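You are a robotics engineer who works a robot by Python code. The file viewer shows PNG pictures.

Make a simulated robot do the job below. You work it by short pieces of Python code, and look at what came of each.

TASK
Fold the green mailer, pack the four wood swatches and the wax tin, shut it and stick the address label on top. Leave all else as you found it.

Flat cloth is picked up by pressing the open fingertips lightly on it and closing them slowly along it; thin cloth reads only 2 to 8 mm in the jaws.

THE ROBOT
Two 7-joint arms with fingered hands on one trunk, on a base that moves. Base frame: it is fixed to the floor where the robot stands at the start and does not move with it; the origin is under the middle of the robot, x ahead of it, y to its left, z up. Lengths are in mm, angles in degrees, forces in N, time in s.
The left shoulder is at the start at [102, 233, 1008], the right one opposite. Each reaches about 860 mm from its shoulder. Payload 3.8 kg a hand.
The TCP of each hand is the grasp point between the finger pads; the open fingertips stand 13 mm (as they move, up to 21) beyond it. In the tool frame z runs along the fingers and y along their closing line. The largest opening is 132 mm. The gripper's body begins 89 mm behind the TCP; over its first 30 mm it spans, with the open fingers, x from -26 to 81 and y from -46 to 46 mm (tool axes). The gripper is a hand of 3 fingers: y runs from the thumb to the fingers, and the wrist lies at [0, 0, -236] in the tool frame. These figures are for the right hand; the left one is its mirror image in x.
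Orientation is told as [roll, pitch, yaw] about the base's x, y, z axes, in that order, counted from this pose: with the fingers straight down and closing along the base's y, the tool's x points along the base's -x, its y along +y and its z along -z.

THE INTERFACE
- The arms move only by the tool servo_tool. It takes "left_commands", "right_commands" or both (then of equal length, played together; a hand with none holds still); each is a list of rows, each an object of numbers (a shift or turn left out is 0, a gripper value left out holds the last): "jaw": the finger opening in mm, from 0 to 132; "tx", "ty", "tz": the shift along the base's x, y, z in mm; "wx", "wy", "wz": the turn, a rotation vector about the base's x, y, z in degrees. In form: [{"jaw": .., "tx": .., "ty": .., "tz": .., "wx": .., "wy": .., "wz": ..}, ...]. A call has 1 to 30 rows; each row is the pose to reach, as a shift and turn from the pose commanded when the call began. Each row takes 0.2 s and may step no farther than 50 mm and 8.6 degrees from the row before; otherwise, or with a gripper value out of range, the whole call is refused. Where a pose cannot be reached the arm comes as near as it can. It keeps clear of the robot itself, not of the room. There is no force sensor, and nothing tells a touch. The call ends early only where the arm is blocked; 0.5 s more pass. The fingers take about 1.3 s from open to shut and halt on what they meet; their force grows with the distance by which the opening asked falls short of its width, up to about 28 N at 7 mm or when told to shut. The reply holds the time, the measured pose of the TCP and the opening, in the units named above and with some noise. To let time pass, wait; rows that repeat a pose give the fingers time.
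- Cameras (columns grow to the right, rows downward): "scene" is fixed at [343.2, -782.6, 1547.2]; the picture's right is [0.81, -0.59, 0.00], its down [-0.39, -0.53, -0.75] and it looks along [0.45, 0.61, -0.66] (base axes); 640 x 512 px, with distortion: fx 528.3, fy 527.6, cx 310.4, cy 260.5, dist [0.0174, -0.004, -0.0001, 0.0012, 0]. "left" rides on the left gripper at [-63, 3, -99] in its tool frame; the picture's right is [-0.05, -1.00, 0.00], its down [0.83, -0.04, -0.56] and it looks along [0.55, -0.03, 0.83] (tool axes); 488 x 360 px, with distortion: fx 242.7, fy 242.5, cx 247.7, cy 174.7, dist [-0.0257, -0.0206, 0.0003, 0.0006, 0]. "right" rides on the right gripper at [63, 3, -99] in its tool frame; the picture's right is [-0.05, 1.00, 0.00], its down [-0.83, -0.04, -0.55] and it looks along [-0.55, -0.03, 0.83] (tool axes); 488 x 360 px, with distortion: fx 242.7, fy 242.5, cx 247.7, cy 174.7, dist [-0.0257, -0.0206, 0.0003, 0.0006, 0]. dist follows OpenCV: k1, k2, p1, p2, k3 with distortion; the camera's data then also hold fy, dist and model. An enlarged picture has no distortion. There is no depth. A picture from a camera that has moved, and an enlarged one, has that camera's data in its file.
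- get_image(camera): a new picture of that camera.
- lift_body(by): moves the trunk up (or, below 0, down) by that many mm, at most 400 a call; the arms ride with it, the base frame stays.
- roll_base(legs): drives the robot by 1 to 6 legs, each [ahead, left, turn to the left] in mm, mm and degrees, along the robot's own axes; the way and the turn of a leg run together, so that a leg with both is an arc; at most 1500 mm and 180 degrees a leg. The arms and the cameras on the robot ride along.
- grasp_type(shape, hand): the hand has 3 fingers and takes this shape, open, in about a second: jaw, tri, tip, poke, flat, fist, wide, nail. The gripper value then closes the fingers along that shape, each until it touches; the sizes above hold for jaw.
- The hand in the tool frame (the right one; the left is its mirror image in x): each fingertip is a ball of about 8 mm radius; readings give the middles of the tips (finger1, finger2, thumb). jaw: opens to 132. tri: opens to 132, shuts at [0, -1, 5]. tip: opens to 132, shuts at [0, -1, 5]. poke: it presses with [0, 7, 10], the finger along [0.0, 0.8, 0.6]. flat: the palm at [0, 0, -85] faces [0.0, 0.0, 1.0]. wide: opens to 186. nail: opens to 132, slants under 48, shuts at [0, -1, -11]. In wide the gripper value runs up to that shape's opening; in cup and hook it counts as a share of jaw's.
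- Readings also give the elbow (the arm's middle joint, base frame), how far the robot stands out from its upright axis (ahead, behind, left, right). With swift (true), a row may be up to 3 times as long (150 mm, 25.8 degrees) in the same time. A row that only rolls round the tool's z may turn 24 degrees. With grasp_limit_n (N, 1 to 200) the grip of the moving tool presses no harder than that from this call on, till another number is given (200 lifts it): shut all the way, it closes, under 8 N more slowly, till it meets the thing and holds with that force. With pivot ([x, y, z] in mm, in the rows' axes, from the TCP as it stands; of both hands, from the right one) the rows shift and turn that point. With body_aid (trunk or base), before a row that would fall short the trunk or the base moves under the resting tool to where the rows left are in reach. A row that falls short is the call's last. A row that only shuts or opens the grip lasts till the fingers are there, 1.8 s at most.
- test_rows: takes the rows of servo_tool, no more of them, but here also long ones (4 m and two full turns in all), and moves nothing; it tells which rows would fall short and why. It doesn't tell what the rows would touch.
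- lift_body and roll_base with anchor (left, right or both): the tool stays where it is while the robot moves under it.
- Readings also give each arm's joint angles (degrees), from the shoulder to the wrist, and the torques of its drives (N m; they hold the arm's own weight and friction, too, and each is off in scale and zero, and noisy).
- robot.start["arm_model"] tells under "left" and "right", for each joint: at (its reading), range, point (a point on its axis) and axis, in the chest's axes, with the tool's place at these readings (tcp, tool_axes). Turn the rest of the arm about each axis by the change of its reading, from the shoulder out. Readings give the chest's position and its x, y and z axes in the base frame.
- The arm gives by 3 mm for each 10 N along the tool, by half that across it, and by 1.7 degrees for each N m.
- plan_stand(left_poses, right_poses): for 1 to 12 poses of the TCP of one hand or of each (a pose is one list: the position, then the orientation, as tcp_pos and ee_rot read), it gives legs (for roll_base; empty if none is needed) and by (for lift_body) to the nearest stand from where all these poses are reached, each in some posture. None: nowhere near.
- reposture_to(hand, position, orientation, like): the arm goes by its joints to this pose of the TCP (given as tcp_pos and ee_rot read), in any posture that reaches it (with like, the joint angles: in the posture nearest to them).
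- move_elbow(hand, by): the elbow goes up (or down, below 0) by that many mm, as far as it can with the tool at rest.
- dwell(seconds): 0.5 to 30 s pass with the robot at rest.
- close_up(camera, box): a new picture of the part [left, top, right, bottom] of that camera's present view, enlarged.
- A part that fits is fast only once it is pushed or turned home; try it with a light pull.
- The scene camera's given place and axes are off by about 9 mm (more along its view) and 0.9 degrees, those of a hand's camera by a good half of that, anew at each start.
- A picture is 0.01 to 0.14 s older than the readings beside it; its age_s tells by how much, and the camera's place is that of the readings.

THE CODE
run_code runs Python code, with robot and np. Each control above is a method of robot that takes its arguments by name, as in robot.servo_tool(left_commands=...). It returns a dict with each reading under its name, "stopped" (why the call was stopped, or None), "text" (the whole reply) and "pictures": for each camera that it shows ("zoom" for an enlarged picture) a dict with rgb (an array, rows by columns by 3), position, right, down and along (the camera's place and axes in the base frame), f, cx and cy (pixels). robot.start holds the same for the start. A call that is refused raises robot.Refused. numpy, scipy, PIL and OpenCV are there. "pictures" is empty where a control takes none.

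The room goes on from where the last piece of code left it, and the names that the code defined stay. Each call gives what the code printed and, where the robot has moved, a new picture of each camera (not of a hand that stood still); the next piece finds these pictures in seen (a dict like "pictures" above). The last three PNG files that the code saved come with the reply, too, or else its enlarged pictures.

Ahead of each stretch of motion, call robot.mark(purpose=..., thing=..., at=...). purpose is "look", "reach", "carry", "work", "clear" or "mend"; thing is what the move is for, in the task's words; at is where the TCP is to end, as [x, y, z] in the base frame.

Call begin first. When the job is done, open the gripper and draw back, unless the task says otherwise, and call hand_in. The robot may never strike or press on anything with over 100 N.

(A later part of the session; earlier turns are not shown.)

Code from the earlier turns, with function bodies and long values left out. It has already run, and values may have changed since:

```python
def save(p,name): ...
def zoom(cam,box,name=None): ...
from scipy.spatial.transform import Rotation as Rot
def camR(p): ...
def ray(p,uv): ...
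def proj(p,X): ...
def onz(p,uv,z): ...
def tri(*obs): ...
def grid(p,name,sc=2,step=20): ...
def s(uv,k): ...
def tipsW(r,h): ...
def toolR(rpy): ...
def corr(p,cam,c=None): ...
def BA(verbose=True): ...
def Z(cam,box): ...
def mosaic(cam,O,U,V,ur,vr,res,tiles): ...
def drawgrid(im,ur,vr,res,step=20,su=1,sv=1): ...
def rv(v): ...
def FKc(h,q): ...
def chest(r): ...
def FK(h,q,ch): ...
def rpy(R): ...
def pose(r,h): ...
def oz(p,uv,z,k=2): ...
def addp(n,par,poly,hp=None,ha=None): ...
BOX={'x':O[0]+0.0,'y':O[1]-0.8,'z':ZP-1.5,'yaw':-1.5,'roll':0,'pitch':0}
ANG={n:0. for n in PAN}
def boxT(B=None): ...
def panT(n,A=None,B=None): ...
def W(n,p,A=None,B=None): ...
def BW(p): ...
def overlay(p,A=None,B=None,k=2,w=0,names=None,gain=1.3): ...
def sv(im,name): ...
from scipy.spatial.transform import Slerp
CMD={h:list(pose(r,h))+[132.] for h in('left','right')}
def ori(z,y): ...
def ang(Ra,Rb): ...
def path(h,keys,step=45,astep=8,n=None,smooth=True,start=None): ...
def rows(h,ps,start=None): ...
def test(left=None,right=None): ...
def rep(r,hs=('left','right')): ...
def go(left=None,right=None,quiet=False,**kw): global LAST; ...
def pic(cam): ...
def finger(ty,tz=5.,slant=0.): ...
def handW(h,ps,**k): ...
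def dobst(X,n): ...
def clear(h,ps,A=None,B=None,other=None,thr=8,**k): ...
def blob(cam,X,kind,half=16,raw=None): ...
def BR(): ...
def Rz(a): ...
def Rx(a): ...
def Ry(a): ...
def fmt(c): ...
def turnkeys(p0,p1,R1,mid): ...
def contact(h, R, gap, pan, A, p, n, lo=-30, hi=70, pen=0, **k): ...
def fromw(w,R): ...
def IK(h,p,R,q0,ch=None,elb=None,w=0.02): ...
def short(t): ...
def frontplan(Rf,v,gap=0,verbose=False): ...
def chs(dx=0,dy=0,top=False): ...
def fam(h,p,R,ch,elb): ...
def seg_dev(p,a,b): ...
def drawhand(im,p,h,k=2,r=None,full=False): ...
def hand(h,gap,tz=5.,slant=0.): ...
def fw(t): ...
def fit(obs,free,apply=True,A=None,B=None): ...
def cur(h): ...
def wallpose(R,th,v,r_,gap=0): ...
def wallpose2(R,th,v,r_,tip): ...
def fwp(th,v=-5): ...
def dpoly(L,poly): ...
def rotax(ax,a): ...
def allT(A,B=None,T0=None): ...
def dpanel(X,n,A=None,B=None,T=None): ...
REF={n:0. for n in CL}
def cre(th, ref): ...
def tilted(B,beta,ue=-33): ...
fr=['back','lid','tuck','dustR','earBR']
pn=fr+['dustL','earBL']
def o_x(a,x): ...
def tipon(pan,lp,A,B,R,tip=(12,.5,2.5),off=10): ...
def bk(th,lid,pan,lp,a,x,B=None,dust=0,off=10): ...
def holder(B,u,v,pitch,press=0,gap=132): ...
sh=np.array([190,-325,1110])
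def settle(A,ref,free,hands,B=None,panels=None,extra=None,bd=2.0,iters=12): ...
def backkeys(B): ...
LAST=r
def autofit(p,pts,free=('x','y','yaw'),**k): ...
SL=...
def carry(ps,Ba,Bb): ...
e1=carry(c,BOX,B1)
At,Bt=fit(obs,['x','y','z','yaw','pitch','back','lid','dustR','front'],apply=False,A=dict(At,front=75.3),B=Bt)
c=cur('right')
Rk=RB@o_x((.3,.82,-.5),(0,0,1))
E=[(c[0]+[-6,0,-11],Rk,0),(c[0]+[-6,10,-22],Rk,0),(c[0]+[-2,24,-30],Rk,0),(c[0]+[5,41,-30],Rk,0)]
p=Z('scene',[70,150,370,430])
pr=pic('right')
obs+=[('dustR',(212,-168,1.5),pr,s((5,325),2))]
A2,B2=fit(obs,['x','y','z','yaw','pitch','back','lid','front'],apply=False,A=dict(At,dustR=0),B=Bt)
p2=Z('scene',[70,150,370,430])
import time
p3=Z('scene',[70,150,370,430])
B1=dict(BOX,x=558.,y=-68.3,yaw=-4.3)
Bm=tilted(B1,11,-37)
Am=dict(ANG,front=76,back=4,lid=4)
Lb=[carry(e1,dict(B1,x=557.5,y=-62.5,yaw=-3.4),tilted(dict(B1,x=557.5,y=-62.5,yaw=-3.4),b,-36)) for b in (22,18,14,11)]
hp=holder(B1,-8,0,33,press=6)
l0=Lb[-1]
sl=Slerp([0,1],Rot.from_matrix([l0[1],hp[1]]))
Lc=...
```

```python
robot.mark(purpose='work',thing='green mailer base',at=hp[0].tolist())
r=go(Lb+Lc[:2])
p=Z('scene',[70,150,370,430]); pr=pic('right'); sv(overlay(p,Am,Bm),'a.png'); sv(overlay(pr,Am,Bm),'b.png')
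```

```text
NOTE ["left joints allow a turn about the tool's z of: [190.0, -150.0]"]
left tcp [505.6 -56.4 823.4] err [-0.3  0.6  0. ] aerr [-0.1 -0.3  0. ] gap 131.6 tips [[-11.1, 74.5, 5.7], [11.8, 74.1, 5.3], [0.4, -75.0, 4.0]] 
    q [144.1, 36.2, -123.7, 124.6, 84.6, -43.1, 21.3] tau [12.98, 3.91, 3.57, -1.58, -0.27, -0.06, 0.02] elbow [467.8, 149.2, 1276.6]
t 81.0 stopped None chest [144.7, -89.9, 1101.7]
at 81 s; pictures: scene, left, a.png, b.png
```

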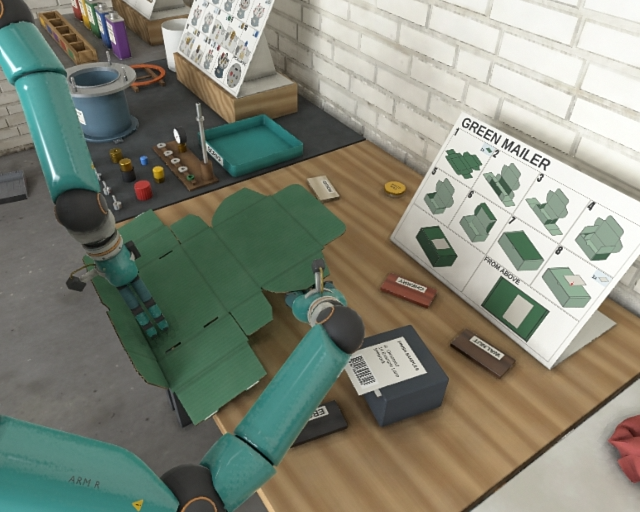

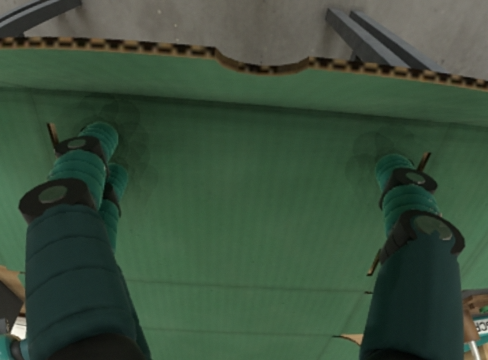

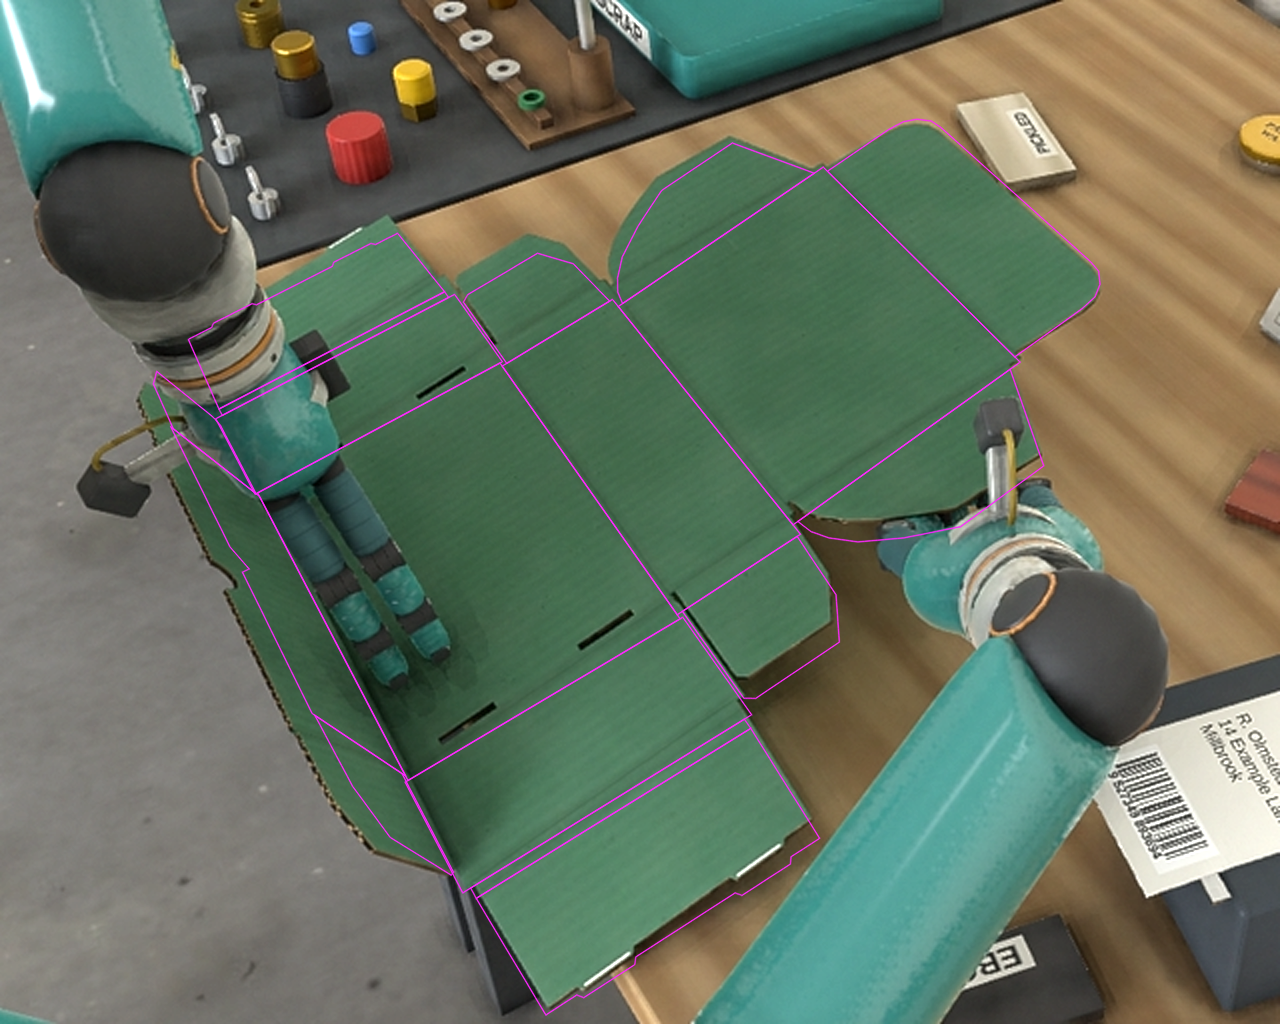

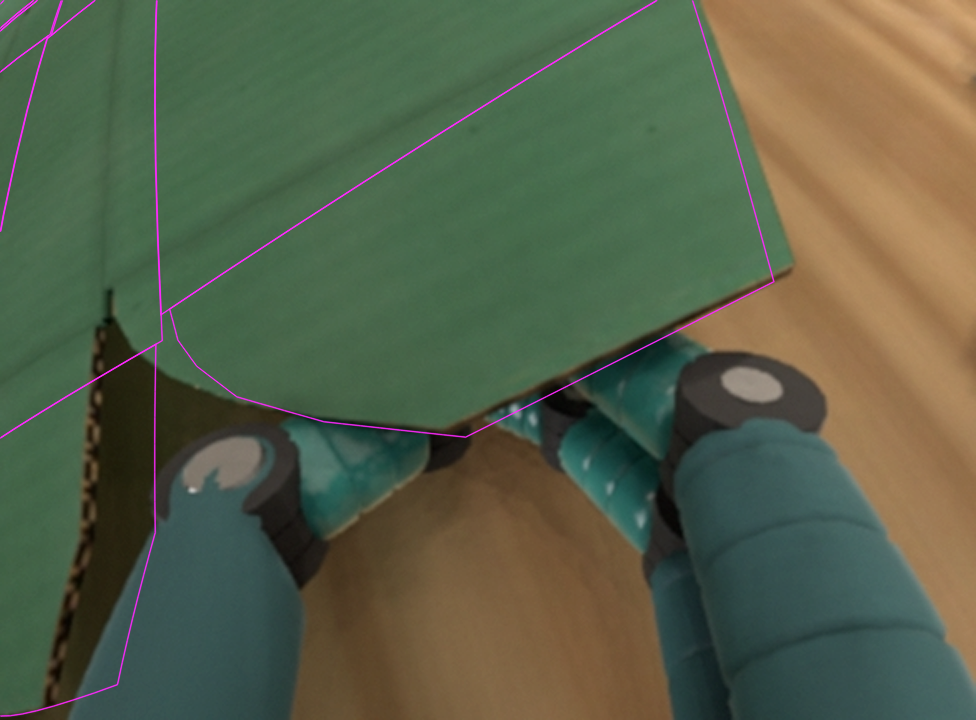

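```python
B1=dict(B1,x=557.,y=-67.5)
Bm=tilted(B1,15,-37); Am=dict(ANG,front=74,back=0,lid=0)
hp=holder(B1,-8,0,31,press=6); hq=holder(B1,-8,0,26,press=0)
l0=CMD['left']; sl=Slerp([0,1],Rot.from_matrix([l0[1],hp[1]]))
Lc=[(np.array([524,-61,834.]),sl(.35).as_matrix(),132),(hp[0]+[-3,0,26],sl(.7).as_matrix(),132),(hp[0]+[0,0,18],sl(.8).as_matrix(),132),(hp[0]+[0,0,11],sl(.9).as_matrix(),132),(hp[0]+[0,0,5],hp[1],132),hp]
for a in Lc: print(a[0],fmt(clear('left',a,Am,Bm,thr=10)),'| flat',fmt(clear('left',a,Am,B1,thr=10)))
r=go(Lc)
p=Z('scene',[70,150,370,430]); pr=pic('right'); sv(overlay(p,dict(ANG,back=18,lid=10,dustR=15),B1),'a.png'); sv(overlay(pr,dict(ANG,back=18,lid=10,dustR=15),B1),'b.png')
```

```text
[524. -61. 834.]  | flat 
[546.  -66.9 837.5]  | flat 
[549.  -66.9 829.5] base/thtip:2 | flat 
[549.  -66.9 822.5] base/thtip:-5 table/thtip:7 | flat base/thtip:4 front/cam:9 table/thtip:7
[549.  -66.9 816.5] base/thtip:-8 front/cam:4 table/thtip:1 | flat base/thtip:-2 front/cam:8 table/thtip:1
[549.  -66.9 811.5] base/th.1:-9 front/cam:0 table/thtip:-4 | flat base/thtip:-7 front/cam:6 table/thtip:-4
NOTE ["left joints allow a turn about the tool's z of: [260.0, -200.0]"]
left tcp [549.4 -68.9 817.7] err [ 0.4 -2.   6.2] aerr [ 0.4 -0.6 -0.2] gap 131.9 tips [[-11.1, 74.5, 5.7], [11.8, 74.1, 5.3], [0.0, -77.5, 2.7]] 
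    q [141.1, 31.5, -125.3, 128.6, 51.1, -54.9, 48.6] tau [6.23, 0.94, 0.55, 1.6, 0.91, 1.52, 0.22] elbow [481.8, 124.9, 1252.9]
t 84.8 stopped None chest [144.5, -91.0, 1101.0]
at 85 s; pictures: scene, left, a.png, b.png
```

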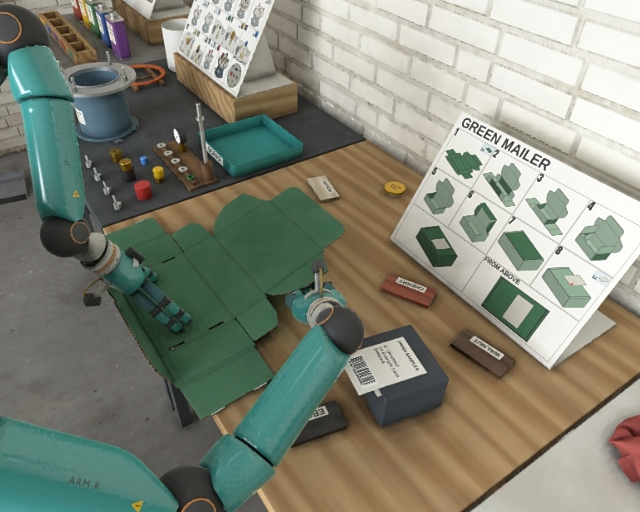

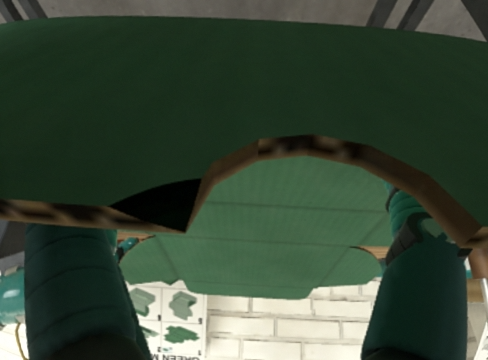

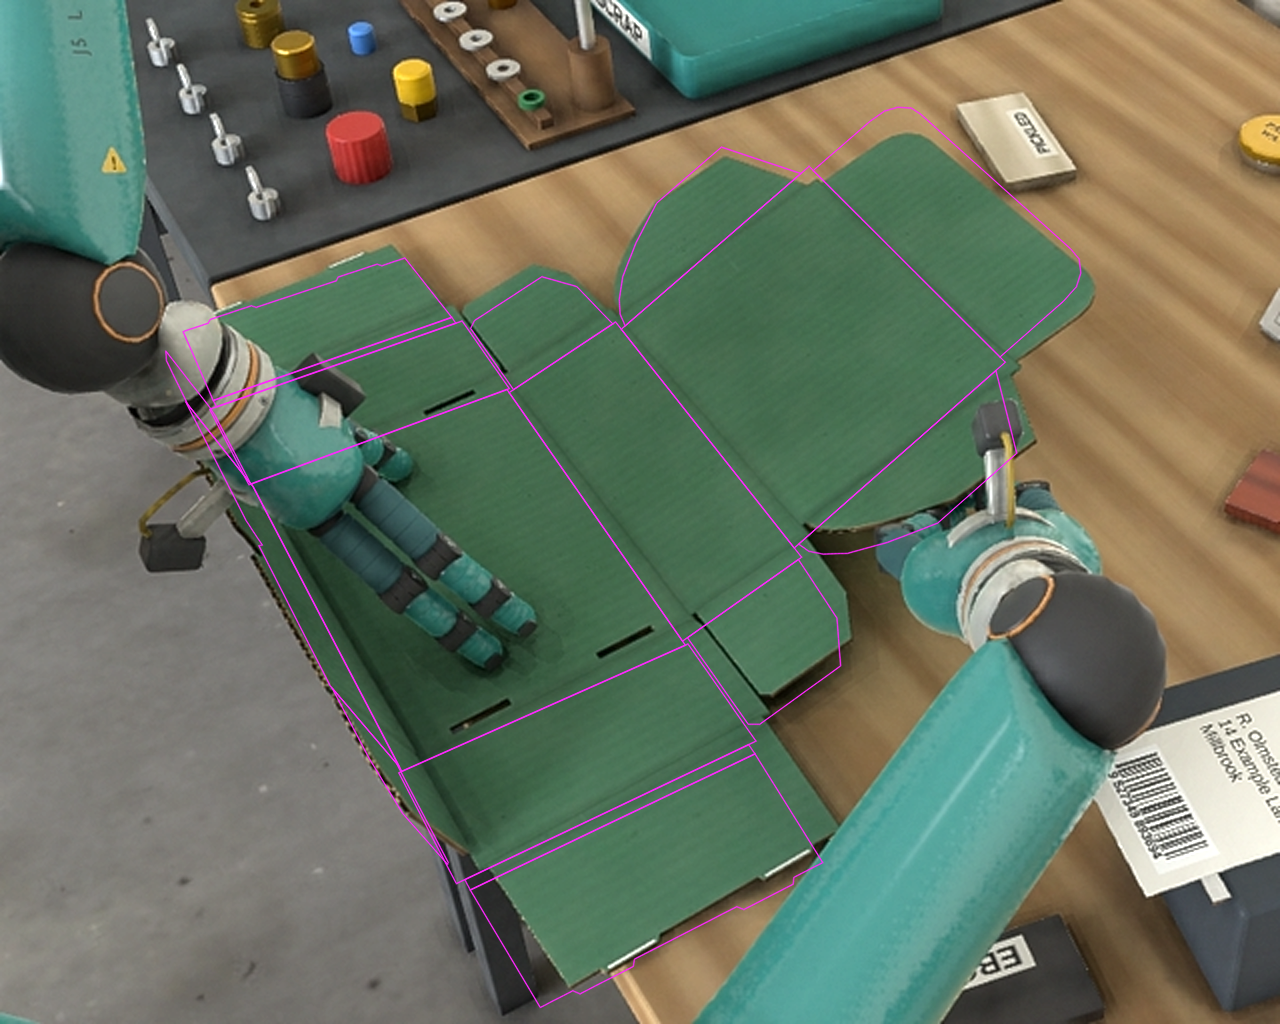

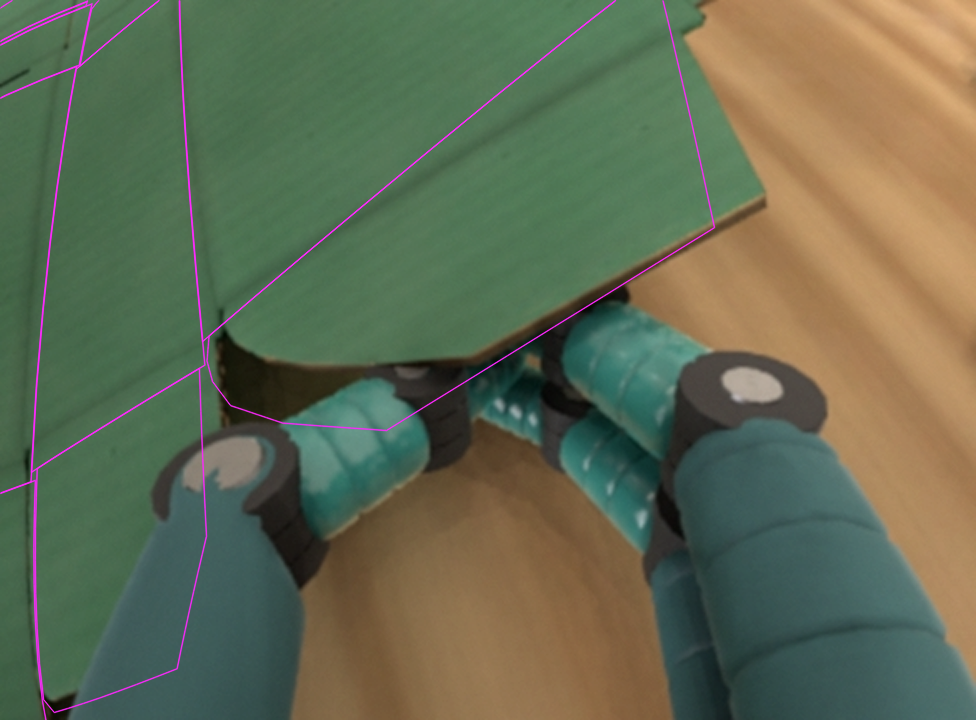

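```python
BOX.update(B1); ANG.update(back=18,lid=5,dustR=15,front=76)
obs=[(n,lp,p,s(uv,2)) for n,lp,uv in [(*SL['Rn'],(480,716)),(*SL['Rf'],(624,642)),(*SL['Lf'],(449,403)),(*SL['bRn'],(632,955)),(*SL['bRf'],(787,864)),(*SL['bLf'],(346,261)),
   ('dustL',(264,168,1.5),(725,156)),('lid',(293.5,-104.5,1.5),(1022,368)),('earBR',(130,-182,1.5),(851,640)),('dustR',(264,-168,1.5),(1036,440)),('front',[(-148,100,0),(-148,-100,0)],(320,680))]]
obs+=[('dustR',(212,-168,1.5),pr,s((470,357),2)),('dustR',(264,-168,1.5),pr,s((765,195),2))]
fit(obs,['x','y','yaw','back','lid','dustR','front'])
print(fmt(clear('right',cur('right'))),fmt(clear('left',cur('left'))))
RB=boxT()[0]; B1=dict(BOX)
def backkeys(B):
    return [bk(24,12,'dustR',(226,-138),(.25,.84,-.48),(0,0,1),B,off=22),
   bk(35,14,'dustR',(210,-130),(.08,.87,-.48),(-.5,0,1),B,off=17),
   bk(48,13,'dustR',(185,-117),(-.15,.87,-.47),(-.8,0,.7),B,off=14),
   bk(62,8,'lid',(160,-100),(-.26,.85,-.46),(-.9,0,.45),B,off=12),
   bk(76,0,'back',(137,-92),(-.3,.84,-.46),(-1,0,.25),B),
   bk(92,0,'back',(136,-90),(-.28,.84,-.47),(-1,0,.1),B),
   bk(110,0,'back',(136,-90),(-.24,.83,-.5),(-1,0,.1),B),
   bk(126,0,'back',(136,-90),(-.2,.78,-.6),(-1,0,.2),B),
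   bk(141,0,'back',(136,-90),(-.18,.74,-.65),(-1,0,.3),B)]
K=backkeys(B1); hpc=cur('left')
PP=path('right',K,step=9)
A=dict(ANG); A['back']+=2; rf=dict(REF)
for ps in [CMD['right']]+PP:
    A,rf=settle(A,rf,fr,[handW('right',ps),handW('left',hpc)],B1,pn); wr=ps[0]-236*ps[1][:,2]
    print(ps[0],[round(A[k]) for k in fr],round(np.linalg.norm(wr-sh)),fmt(clear('right',ps,A,B1,other=hpc,thr=4)),'|',fmt([c for c in clear('left',hpc,A,B1,thr=3) if c[0] not in('base','table')]))
print({k:round(rf[k]) for k in fr},len(PP)); print(short(test(None,PP[:30])))
sv(np.zeros((8,8,3),np.uint8),'a.png')
```

```text
{'x': 563.4, 'y': -62.3, 'yaw': -2.4, 'back': 19.0, 'lid': -2.1, 'dustR': 15.6, 'front': 65.6} res mm [0.9 2.3 2.9 1.9 0.7 3.  0.4 2.1 0.8 2.2 0.  2.8 3.3]
dustR/f1.2:-9 base/f1tip:-1 front/cam:5 table/f1tip:2
[ 761.  -226.9  842.4] [17, 8, 0, 22, 0] 521 dustR/f1.3:-0 | 
[ 768.9 -220.7  846.1] [18, 10, 0, 19, 0] 534 dustR/f1.3:-0 | 
[ 771.9 -216.4  850. ] [18, 9, 0, 24, 0] 543 dustR/f1.3:-0 | 
[ 770.1 -214.2  854.7] [20, 11, 0, 22, 0] 548 dustR/f1.3:-0 | 
[ 766.  -212.6  860. ] [23, 12, 0, 18, 0] 551 dustR/f1.3:-0 | 
[ 760.4 -211.3  865. ] [26, 13, 0, 19, 0] 553 dustR/f1.3:-0 | 
[ 754.3 -209.6  869. ] [28, 13, 0, 19, 0] 554 dustR/f1.3:-0 | 
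[ 748.4 -207.1  871.2] [30, 14, 0, 21, 0] 557 dustR/f1.3:-0 | 
[ 741.5 -203.3  872.8] [34, 13, 0, 19, 0] 563 dustR/f1.3:-0 | 
[ 733.6 -198.5  874.1] [38, 12, 0, 16, 0] 569 dustR/f1.1:-0 | 
[ 725.7 -193.4  874.9] [43, 12, 0, 13, 0] 574 dustR/f1.1:-0 | 
[ 718.5 -188.4  874.9] [47, 11, 0, 11, 0] 576 dustR/f1.1:-0 | 
[ 711.6 -183.   873.8] [51, 10, 0, 9, 0] 576 lid/f1tip:1 dustR/f1.1:-0 | 
[ 704.9 -177.4  871.8] [55, 9, 0, 6, 0] 575 lid/f1tip:-0 dustR/f1.1:-0 | 
[ 698.1 -172.4  869.5] [59, 7, 0, 4, 0] 575 lid/f1tip:-0 dustR/f1.1:-0 | 
[ 691.2 -168.3  866.8] [63, 5, 0, 2, 0] 573 lid/f1.1:-0 dustR/f1.1:-0 | 
[ 684.1 -164.6  862.1] [67, 1, 0, 2, 0] 570 back/f1tip:0 lid/f1.1:-0 dustR/f1.1:-0 | 
[ 676.9 -161.5  857.5] [71, -2, 0, 2, 0] 567 back/f1.1:-0 lid/f1.1:-0 earBR/f1.2:3 dustR/f1.2:1 | 
[ 669.3 -159.1  856. ] [76, -1, 0, 2, 0] 561 back/f1tip:-1 lid/f1.2:2 earBR/f1.3:3 dustR/f1.2:3 | 
[ 661.2 -157.1  858.9] [84, -1, 0, 2, 0] 550 back/f1tip:-1 lid/f1.2:2 earBR/f1.3:4 dustR/f1.2:4 | 
[ 652.8 -156.1  860.9] [92, 0, 0, 2, 0] 539 back/f1tip:-1 lid/f1.1:3 | 
[ 644.  -155.9  860.8] [100, 1, 0, 2, 0] 525 back/f1tip:-1 | 
[ 635.2 -155.8  860.6] [108, 2, 0, 2, 0] 512 back/f1tip:-1 | 
[ 626.8 -155.9  858.8] [116, 3, 0, 2, 0] 497 back/f1tip:-1 | 
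[ 618.7 -156.2  855.1] [124, 2, 0, 2, 0] 483 back/f1tip:-1 | tuck/wrist:-0
[ 611.2 -156.3  850.8] [132, -7, -3, 2, 0] 472 back/f1tip:-2 | tuck/wrist:-0
[ 604.3 -156.4  845.3] [139, -17, 0, 2, 0] 463 back/f1tip:-2 other:f2.1/f1tip:27 | lid/backbox:-0 tuck/wrist:-0
{'back': 72, 'lid': 0, 'tuck': 0, 'dustR': 2, 'earBR': 0} 26
every row is in reach
at 85 s; pictures: scene, a.png
```

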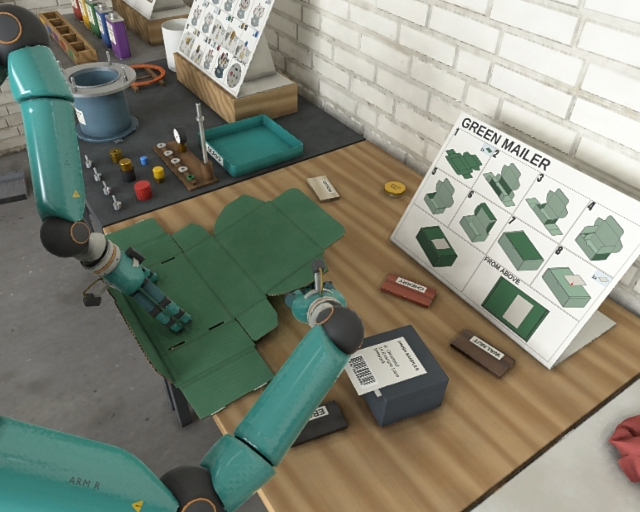

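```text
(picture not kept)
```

```python
a_,b_=fit(obs,['x','y','z','yaw','pitch','roll','back','lid','dustR','front'],apply=False)
a_,b_=fit(obs,['x','y','z','yaw','pitch','back','lid','dustR','front','sideR','sideL'],apply=False)
R_,t_=boxT(b_); print((tipsW(LAST,'left')-t_)@R_, (np.array([520+0.055*(b_['y']+90),b_['y'],799.4])-t_)@R_, tipsW(LAST,'left'))
sv(overlay(Z('scene',[70,150,370,430]),a_,b_),'a.png'); sv(overlay(Z('scene',[170,340,290,436]),a_,b_),'b.png')
```

```text
{'x': 560.7, 'y': -66.6, 'z': 806.8, 'yaw': -2.4, 'pitch': -2.2, 'roll': -0.1, 'back': 11.7, 'lid': 3.4, 'dustR': 16.9, 'front': 69.4} res mm [0.9 0.7 0.1 1.  0.2 0.5 0.5 0.7 0.7 1.4 0.  1.2 1. ]
{'x': 560.7, 'y': -66.5, 'z': 806.8, 'yaw': -2.4, 'pitch': -2.2, 'back': 11.8, 'lid': 3.2, 'dustR': 17.1, 'front': 69.3, 'sideR': 0.0, 'sideL': -0.3} res mm [0.8 0.7 0.2 0.9 0.3 0.4 0.5 0.5 0.7 1.4 0.  1.3 1. ]
[[-20.4 -77.4   3.9]
 [ -0.6 -77.3  15.4]
 [ -6.6  74.4   5.8]] [-39.6  -1.6  -5.9] [[ 537.  -143.   809.9]
 [ 556.3 -143.7  822.2]
 [ 557.     8.1  812.4]]
at 85 s; pictures: a.png, b.png
```

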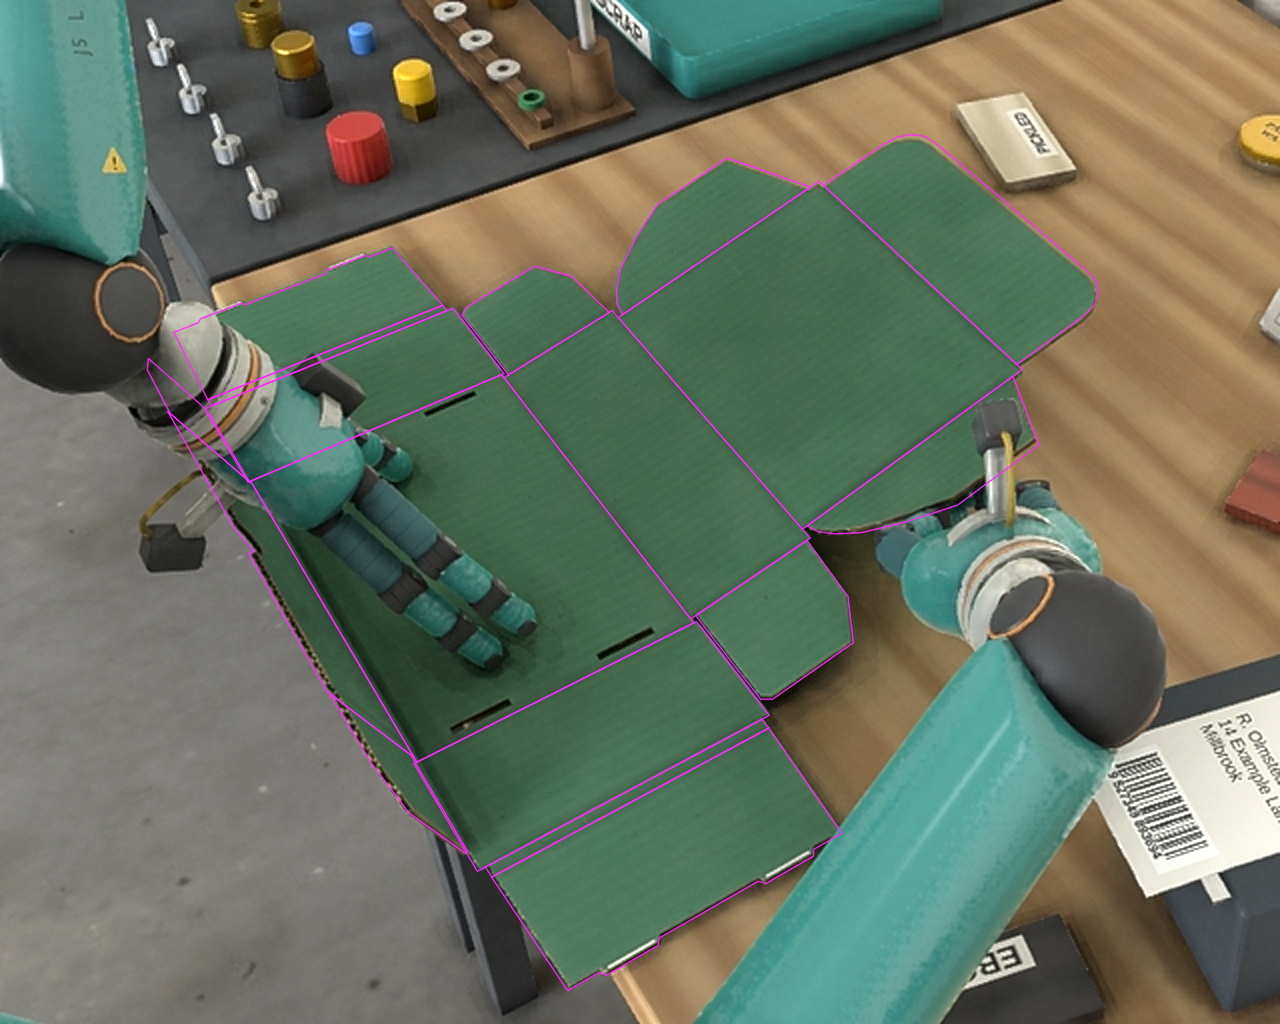

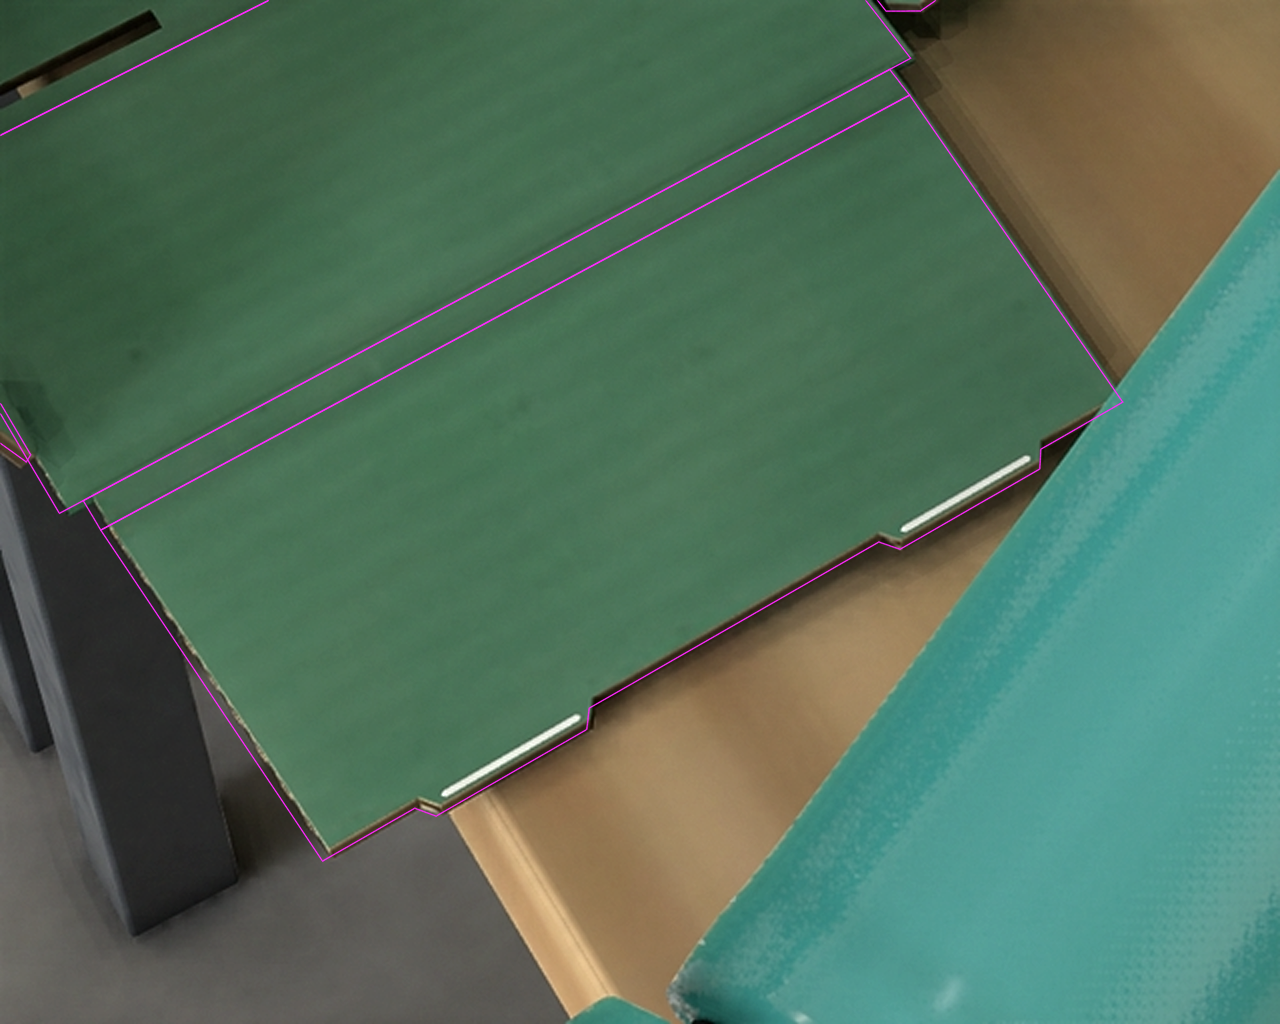

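```python
BOX.update(x=561.7,y=-64.6,yaw=-2.4); ANG.update(front=70); B1=dict(BOX); RB=boxT()[0]
K=backkeys(B1)
PP=path('right',K[1:6],step=10)
hp2=(CMD['left'][0]+[0,0,-1.5],CMD['left'][1],132)
robot.mark(purpose='work',thing='green mailer back wall',at=K[-1][0].tolist())
r=go([hp2],PP)
A=dict(ANG,back=92,lid=0,dustR=2)
p=Z('scene',[70,130,370,430]); pr=pic('right'); sv(overlay(p,A,B1),'a.png'); sv(overlay(pr,A,B1),'b.png')
```

```text
NOTE ["left joints allow a turn about the tool's z of: [260.0, -200.0]", "right joints allow a turn about the tool's z of: [240.0, -110.0]"]
left tcp [550.  -66.1 818. ] err [1.  0.8 8. ] aerr [ 0.7 -0.8  0. ] gap 131.9 tips [[-12.8, 74.5, 4.7], [11.8, 74.1, 5.3], [0.4, -76.5, 3.8]] 
    q [140.8, 31.4, -125.3, 128.6, 50.9, -55.5, 49.0] tau [7.2, 0.31, 1.25, 1.22, 0.85, 1.77, 0.27] elbow [484.2, 127.7, 1248.2]
right tcp [ 651.3 -157.3  860.9] err [-1.   1.1  0. ] aerr [ 0.  -0.3 -0.1] gap 0.1 tips [[12.2, 1.2, 3.4], [-11.8, 1.2, 4.5], [-0.7, 0.0, 1.0]] 
    q [66.0, 32.9, -12.7, 70.8, 99.8, -94.9, -60.2] tau [15.8, 5.69, 3.85, 3.88, 0.76, 0.16, -0.04] elbow [428.1, -434.2, 910.4]
t 89.2 stopped None chest [144.4, -90.8, 1100.9]
at 89 s; pictures: scene, right, a.png, b.png
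```

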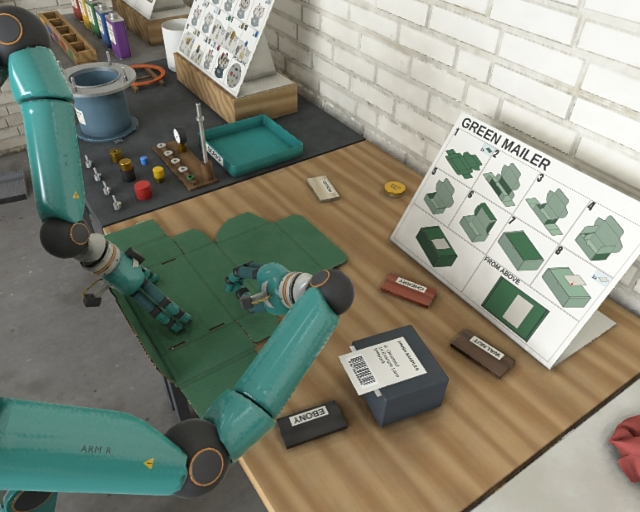

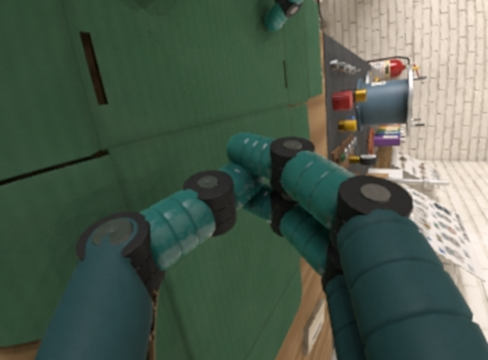

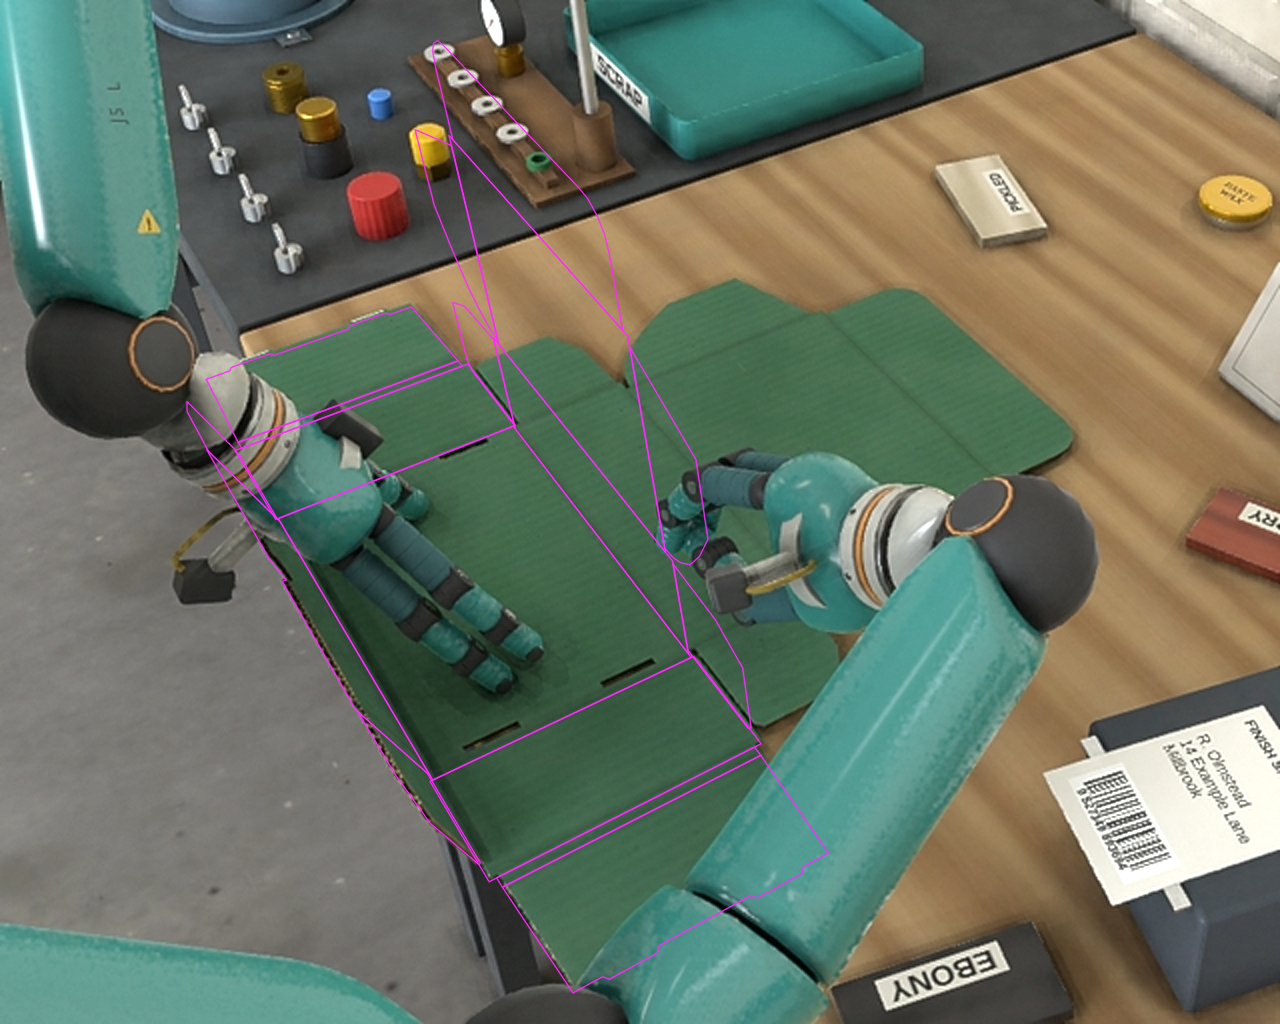

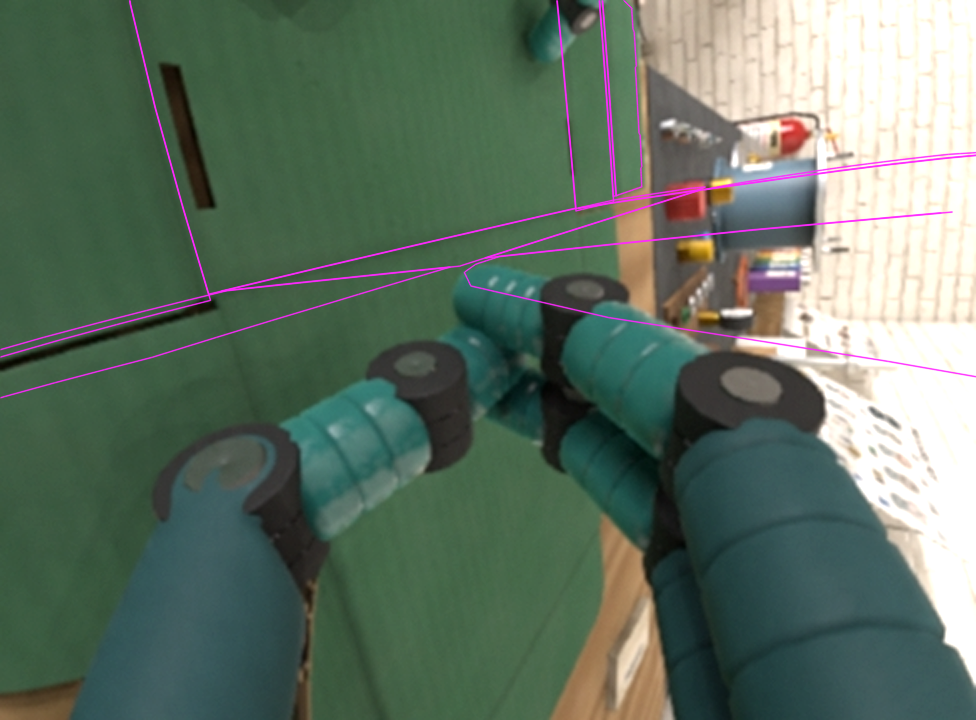

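```python
ANG.update(back=0,lid=0,dustR=20)
pr=pic('right'); sv(overlay(Z('right',[0,150,280,360])),'a.png'); sv(overlay(Z('scene',[190,200,370,370])),'b.png'); sv(overlay(pic('left')),'c.png')
```

```text
at 93 s; pictures: a.png, b.png, c.png
```

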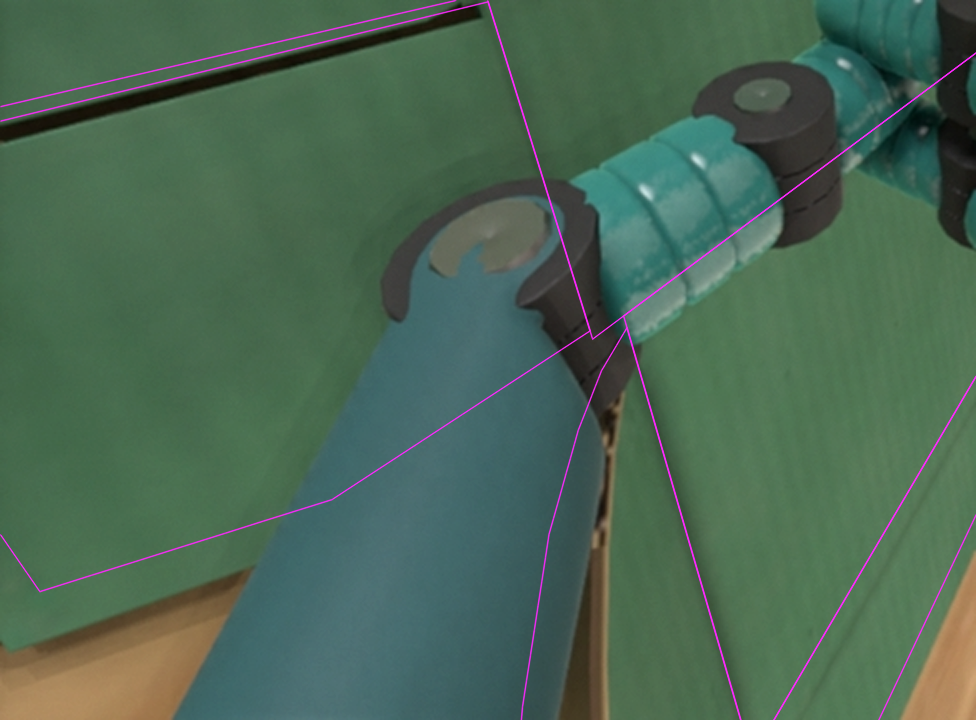

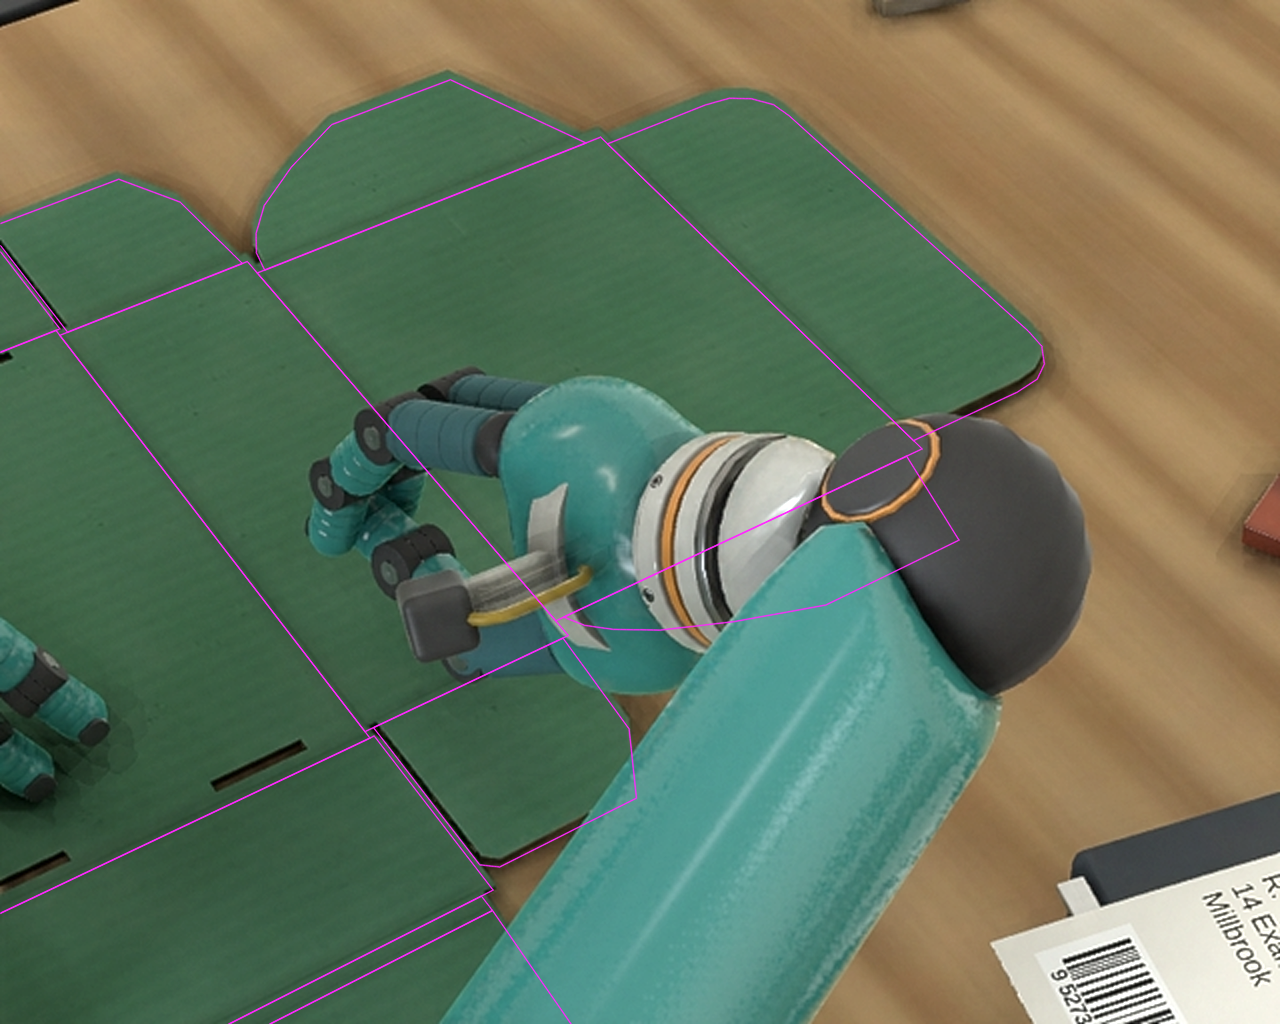

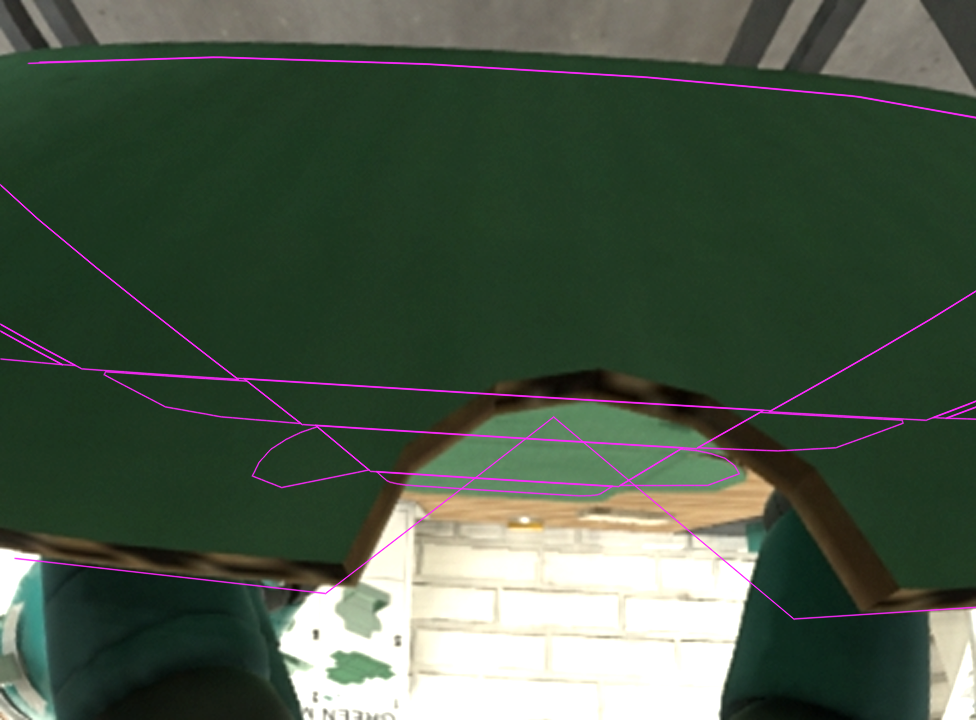

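```python
pa=Z('right',[0,150,280,360]); pb=Z('scene',[190,200,370,370]); pf=Z('scene',[70,130,370,430])
obs=[('base',(39.5,-108.8,1.5),pb,s((259,766),2)),('dustL',(264,168,1.5),pb,s((447,71),2)),('dustL',(212,168,1.5),pb,s((330,115),2)),('earBL',(130,182,1.5),pb,s((116,172),2)),
     (*SL['Rn'],pf,s((491,735),2)),(*SL['Lf'],pf,s((464,449),2)),(*SL['bLf'],pf,s((368,318),2)),('tuck',(338,-99.5,1.5),pb,s((1022,375),2)),
     ('dustR',(212,-168,0),pa,s((599,545),2)),('dustR',[(212,-168,0),(264,-168,0)],pa,s((599,700),2)),('earBR',(130,-182,1.5),pa,s((10,650),2)),('base',(39.5,-108.8,1.5),pr,s((188,136),2))]
fit(obs,['x','y','yaw','back','lid','dustR'])
RB=boxT()[0]; B1=dict(BOX)
def dustgrasp(A,d=70,w=45,gap=0,nrm=0,back=0,inpl=0,extra=0):
    R,t=panT('dustR',A); ex_,ey_,ez_=R.T
    Rg=rv(ez_*inpl)@rv(ex_*-extra)@ori(ey_,ez_)
    return (W('dustR',[148+d,-104.5-w,nrm],A)-Rg[:,2]*(back+2),Rg,gap)
for kw in (dict(gap=30,nrm=6,back=40),dict(gap=30,nrm=6,back=20),dict(gap=30,nrm=6),dict()):
    g=dustgrasp(ANG,inpl=-8,**kw); print(g[0],round(np.linalg.norm(g[0]-236*g[1][:,2]-sh)),fmt(clear('right',g,thr=10)))
```

```text
{'x': 561.7, 'y': -65.3, 'yaw': -2.4, 'back': 0.9, 'lid': 0.5, 'dustR': 44.7} res mm [ 1.2  1.4  0.4  1.2  2.5  1.5  0.4  1.2 58.6  0.6  5.7  1. ]
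[ 765.3 -235.7  868.9] 542 
[ 769.1 -221.7  855. ] 546 dustR/thtip:7
[ 772.8 -207.8  841.2] 551 dustR/th.2:6
[ 772.7 -212.   836.9] 552 dustR/f1.1:-10
at 96 s; pictures: 186_zoom.png, 187_zoom.png, 188_zoom.png
```

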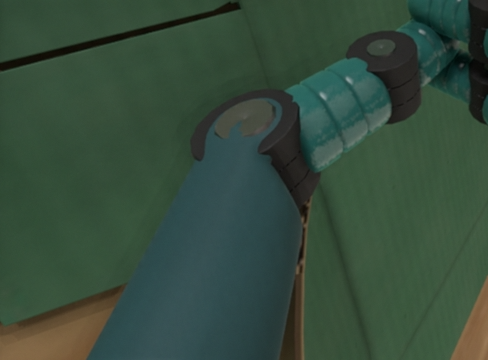

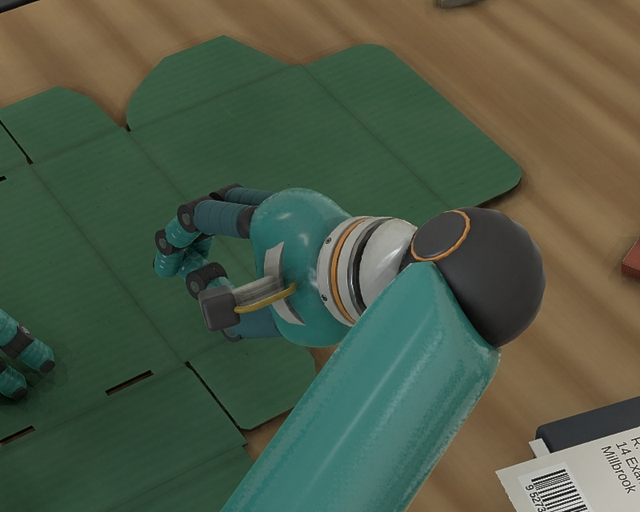

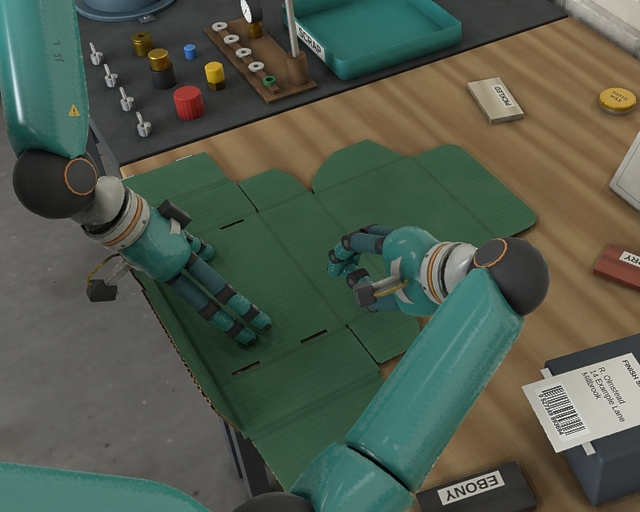

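```python
ANG['dustR']=42
g=dustgrasp(ANG,inpl=-8,gap=44,nrm=4,back=52)
c=CMD['right']; sl=Slerp([0,1],Rot.from_matrix([c[1],g[1]]))
R1=path('right',[(c[0]+[30,-15,35],sl(.3).as_matrix(),15),(g[0]+[-22,10,35],sl(.75).as_matrix(),40),g],step=25)
print(fmt(clear('right',cur('right'),thr=15)))
for a in R1: print(a[0],fmt(clear('right',a,thr=12)))
print(short(test(None,R1)))
robot.mark(purpose='mend',thing='green mailer lid, by its dust flap',at=g[0].tolist())
r=go(None,R1)
pr=pic('right'); p=Z('scene',[190,200,370,370]); sv(overlay(pr),'a.png'); sv(overlay(p),'b.png')
```

```text
[ 666.  -163.8  881.1] 
[ 680.1 -172.   894.8] 
[ 694.8 -184.9  900. ] 
[ 710.3 -204.3  903.9] 
[ 725.6 -224.   906.5] 
[ 739.7 -237.9  907.5] 
[ 752.  -244.8  897.2] 
[ 763.  -248.7  872.6] 
every row is in reach
NOTE ["right joints allow a turn about the tool's z of: [240.0, -100.0]"]
right tcp [ 763.3 -248.5  872.9] err [0.3 0.2 0.3] aerr [ 0.2 -0.1 -0. ] gap 42.9 tips [[12.0, 29.9, 4.2], [-12.7, 29.7, 5.9], [-0.4, -30.9, 3.6]] 
    q [69.6, 41.3, -11.2, 68.6, 85.4, -83.3, -65.6] tau [15.2, 8.34, 4.14, 4.24, 0.45, 0.51, 0.04] elbow [433.6, -469.8, 948.4]
t 99.6 stopped None chest [144.4, -90.7, 1100.9]
at 100 s; pictures: scene, right, a.png, b.png
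```

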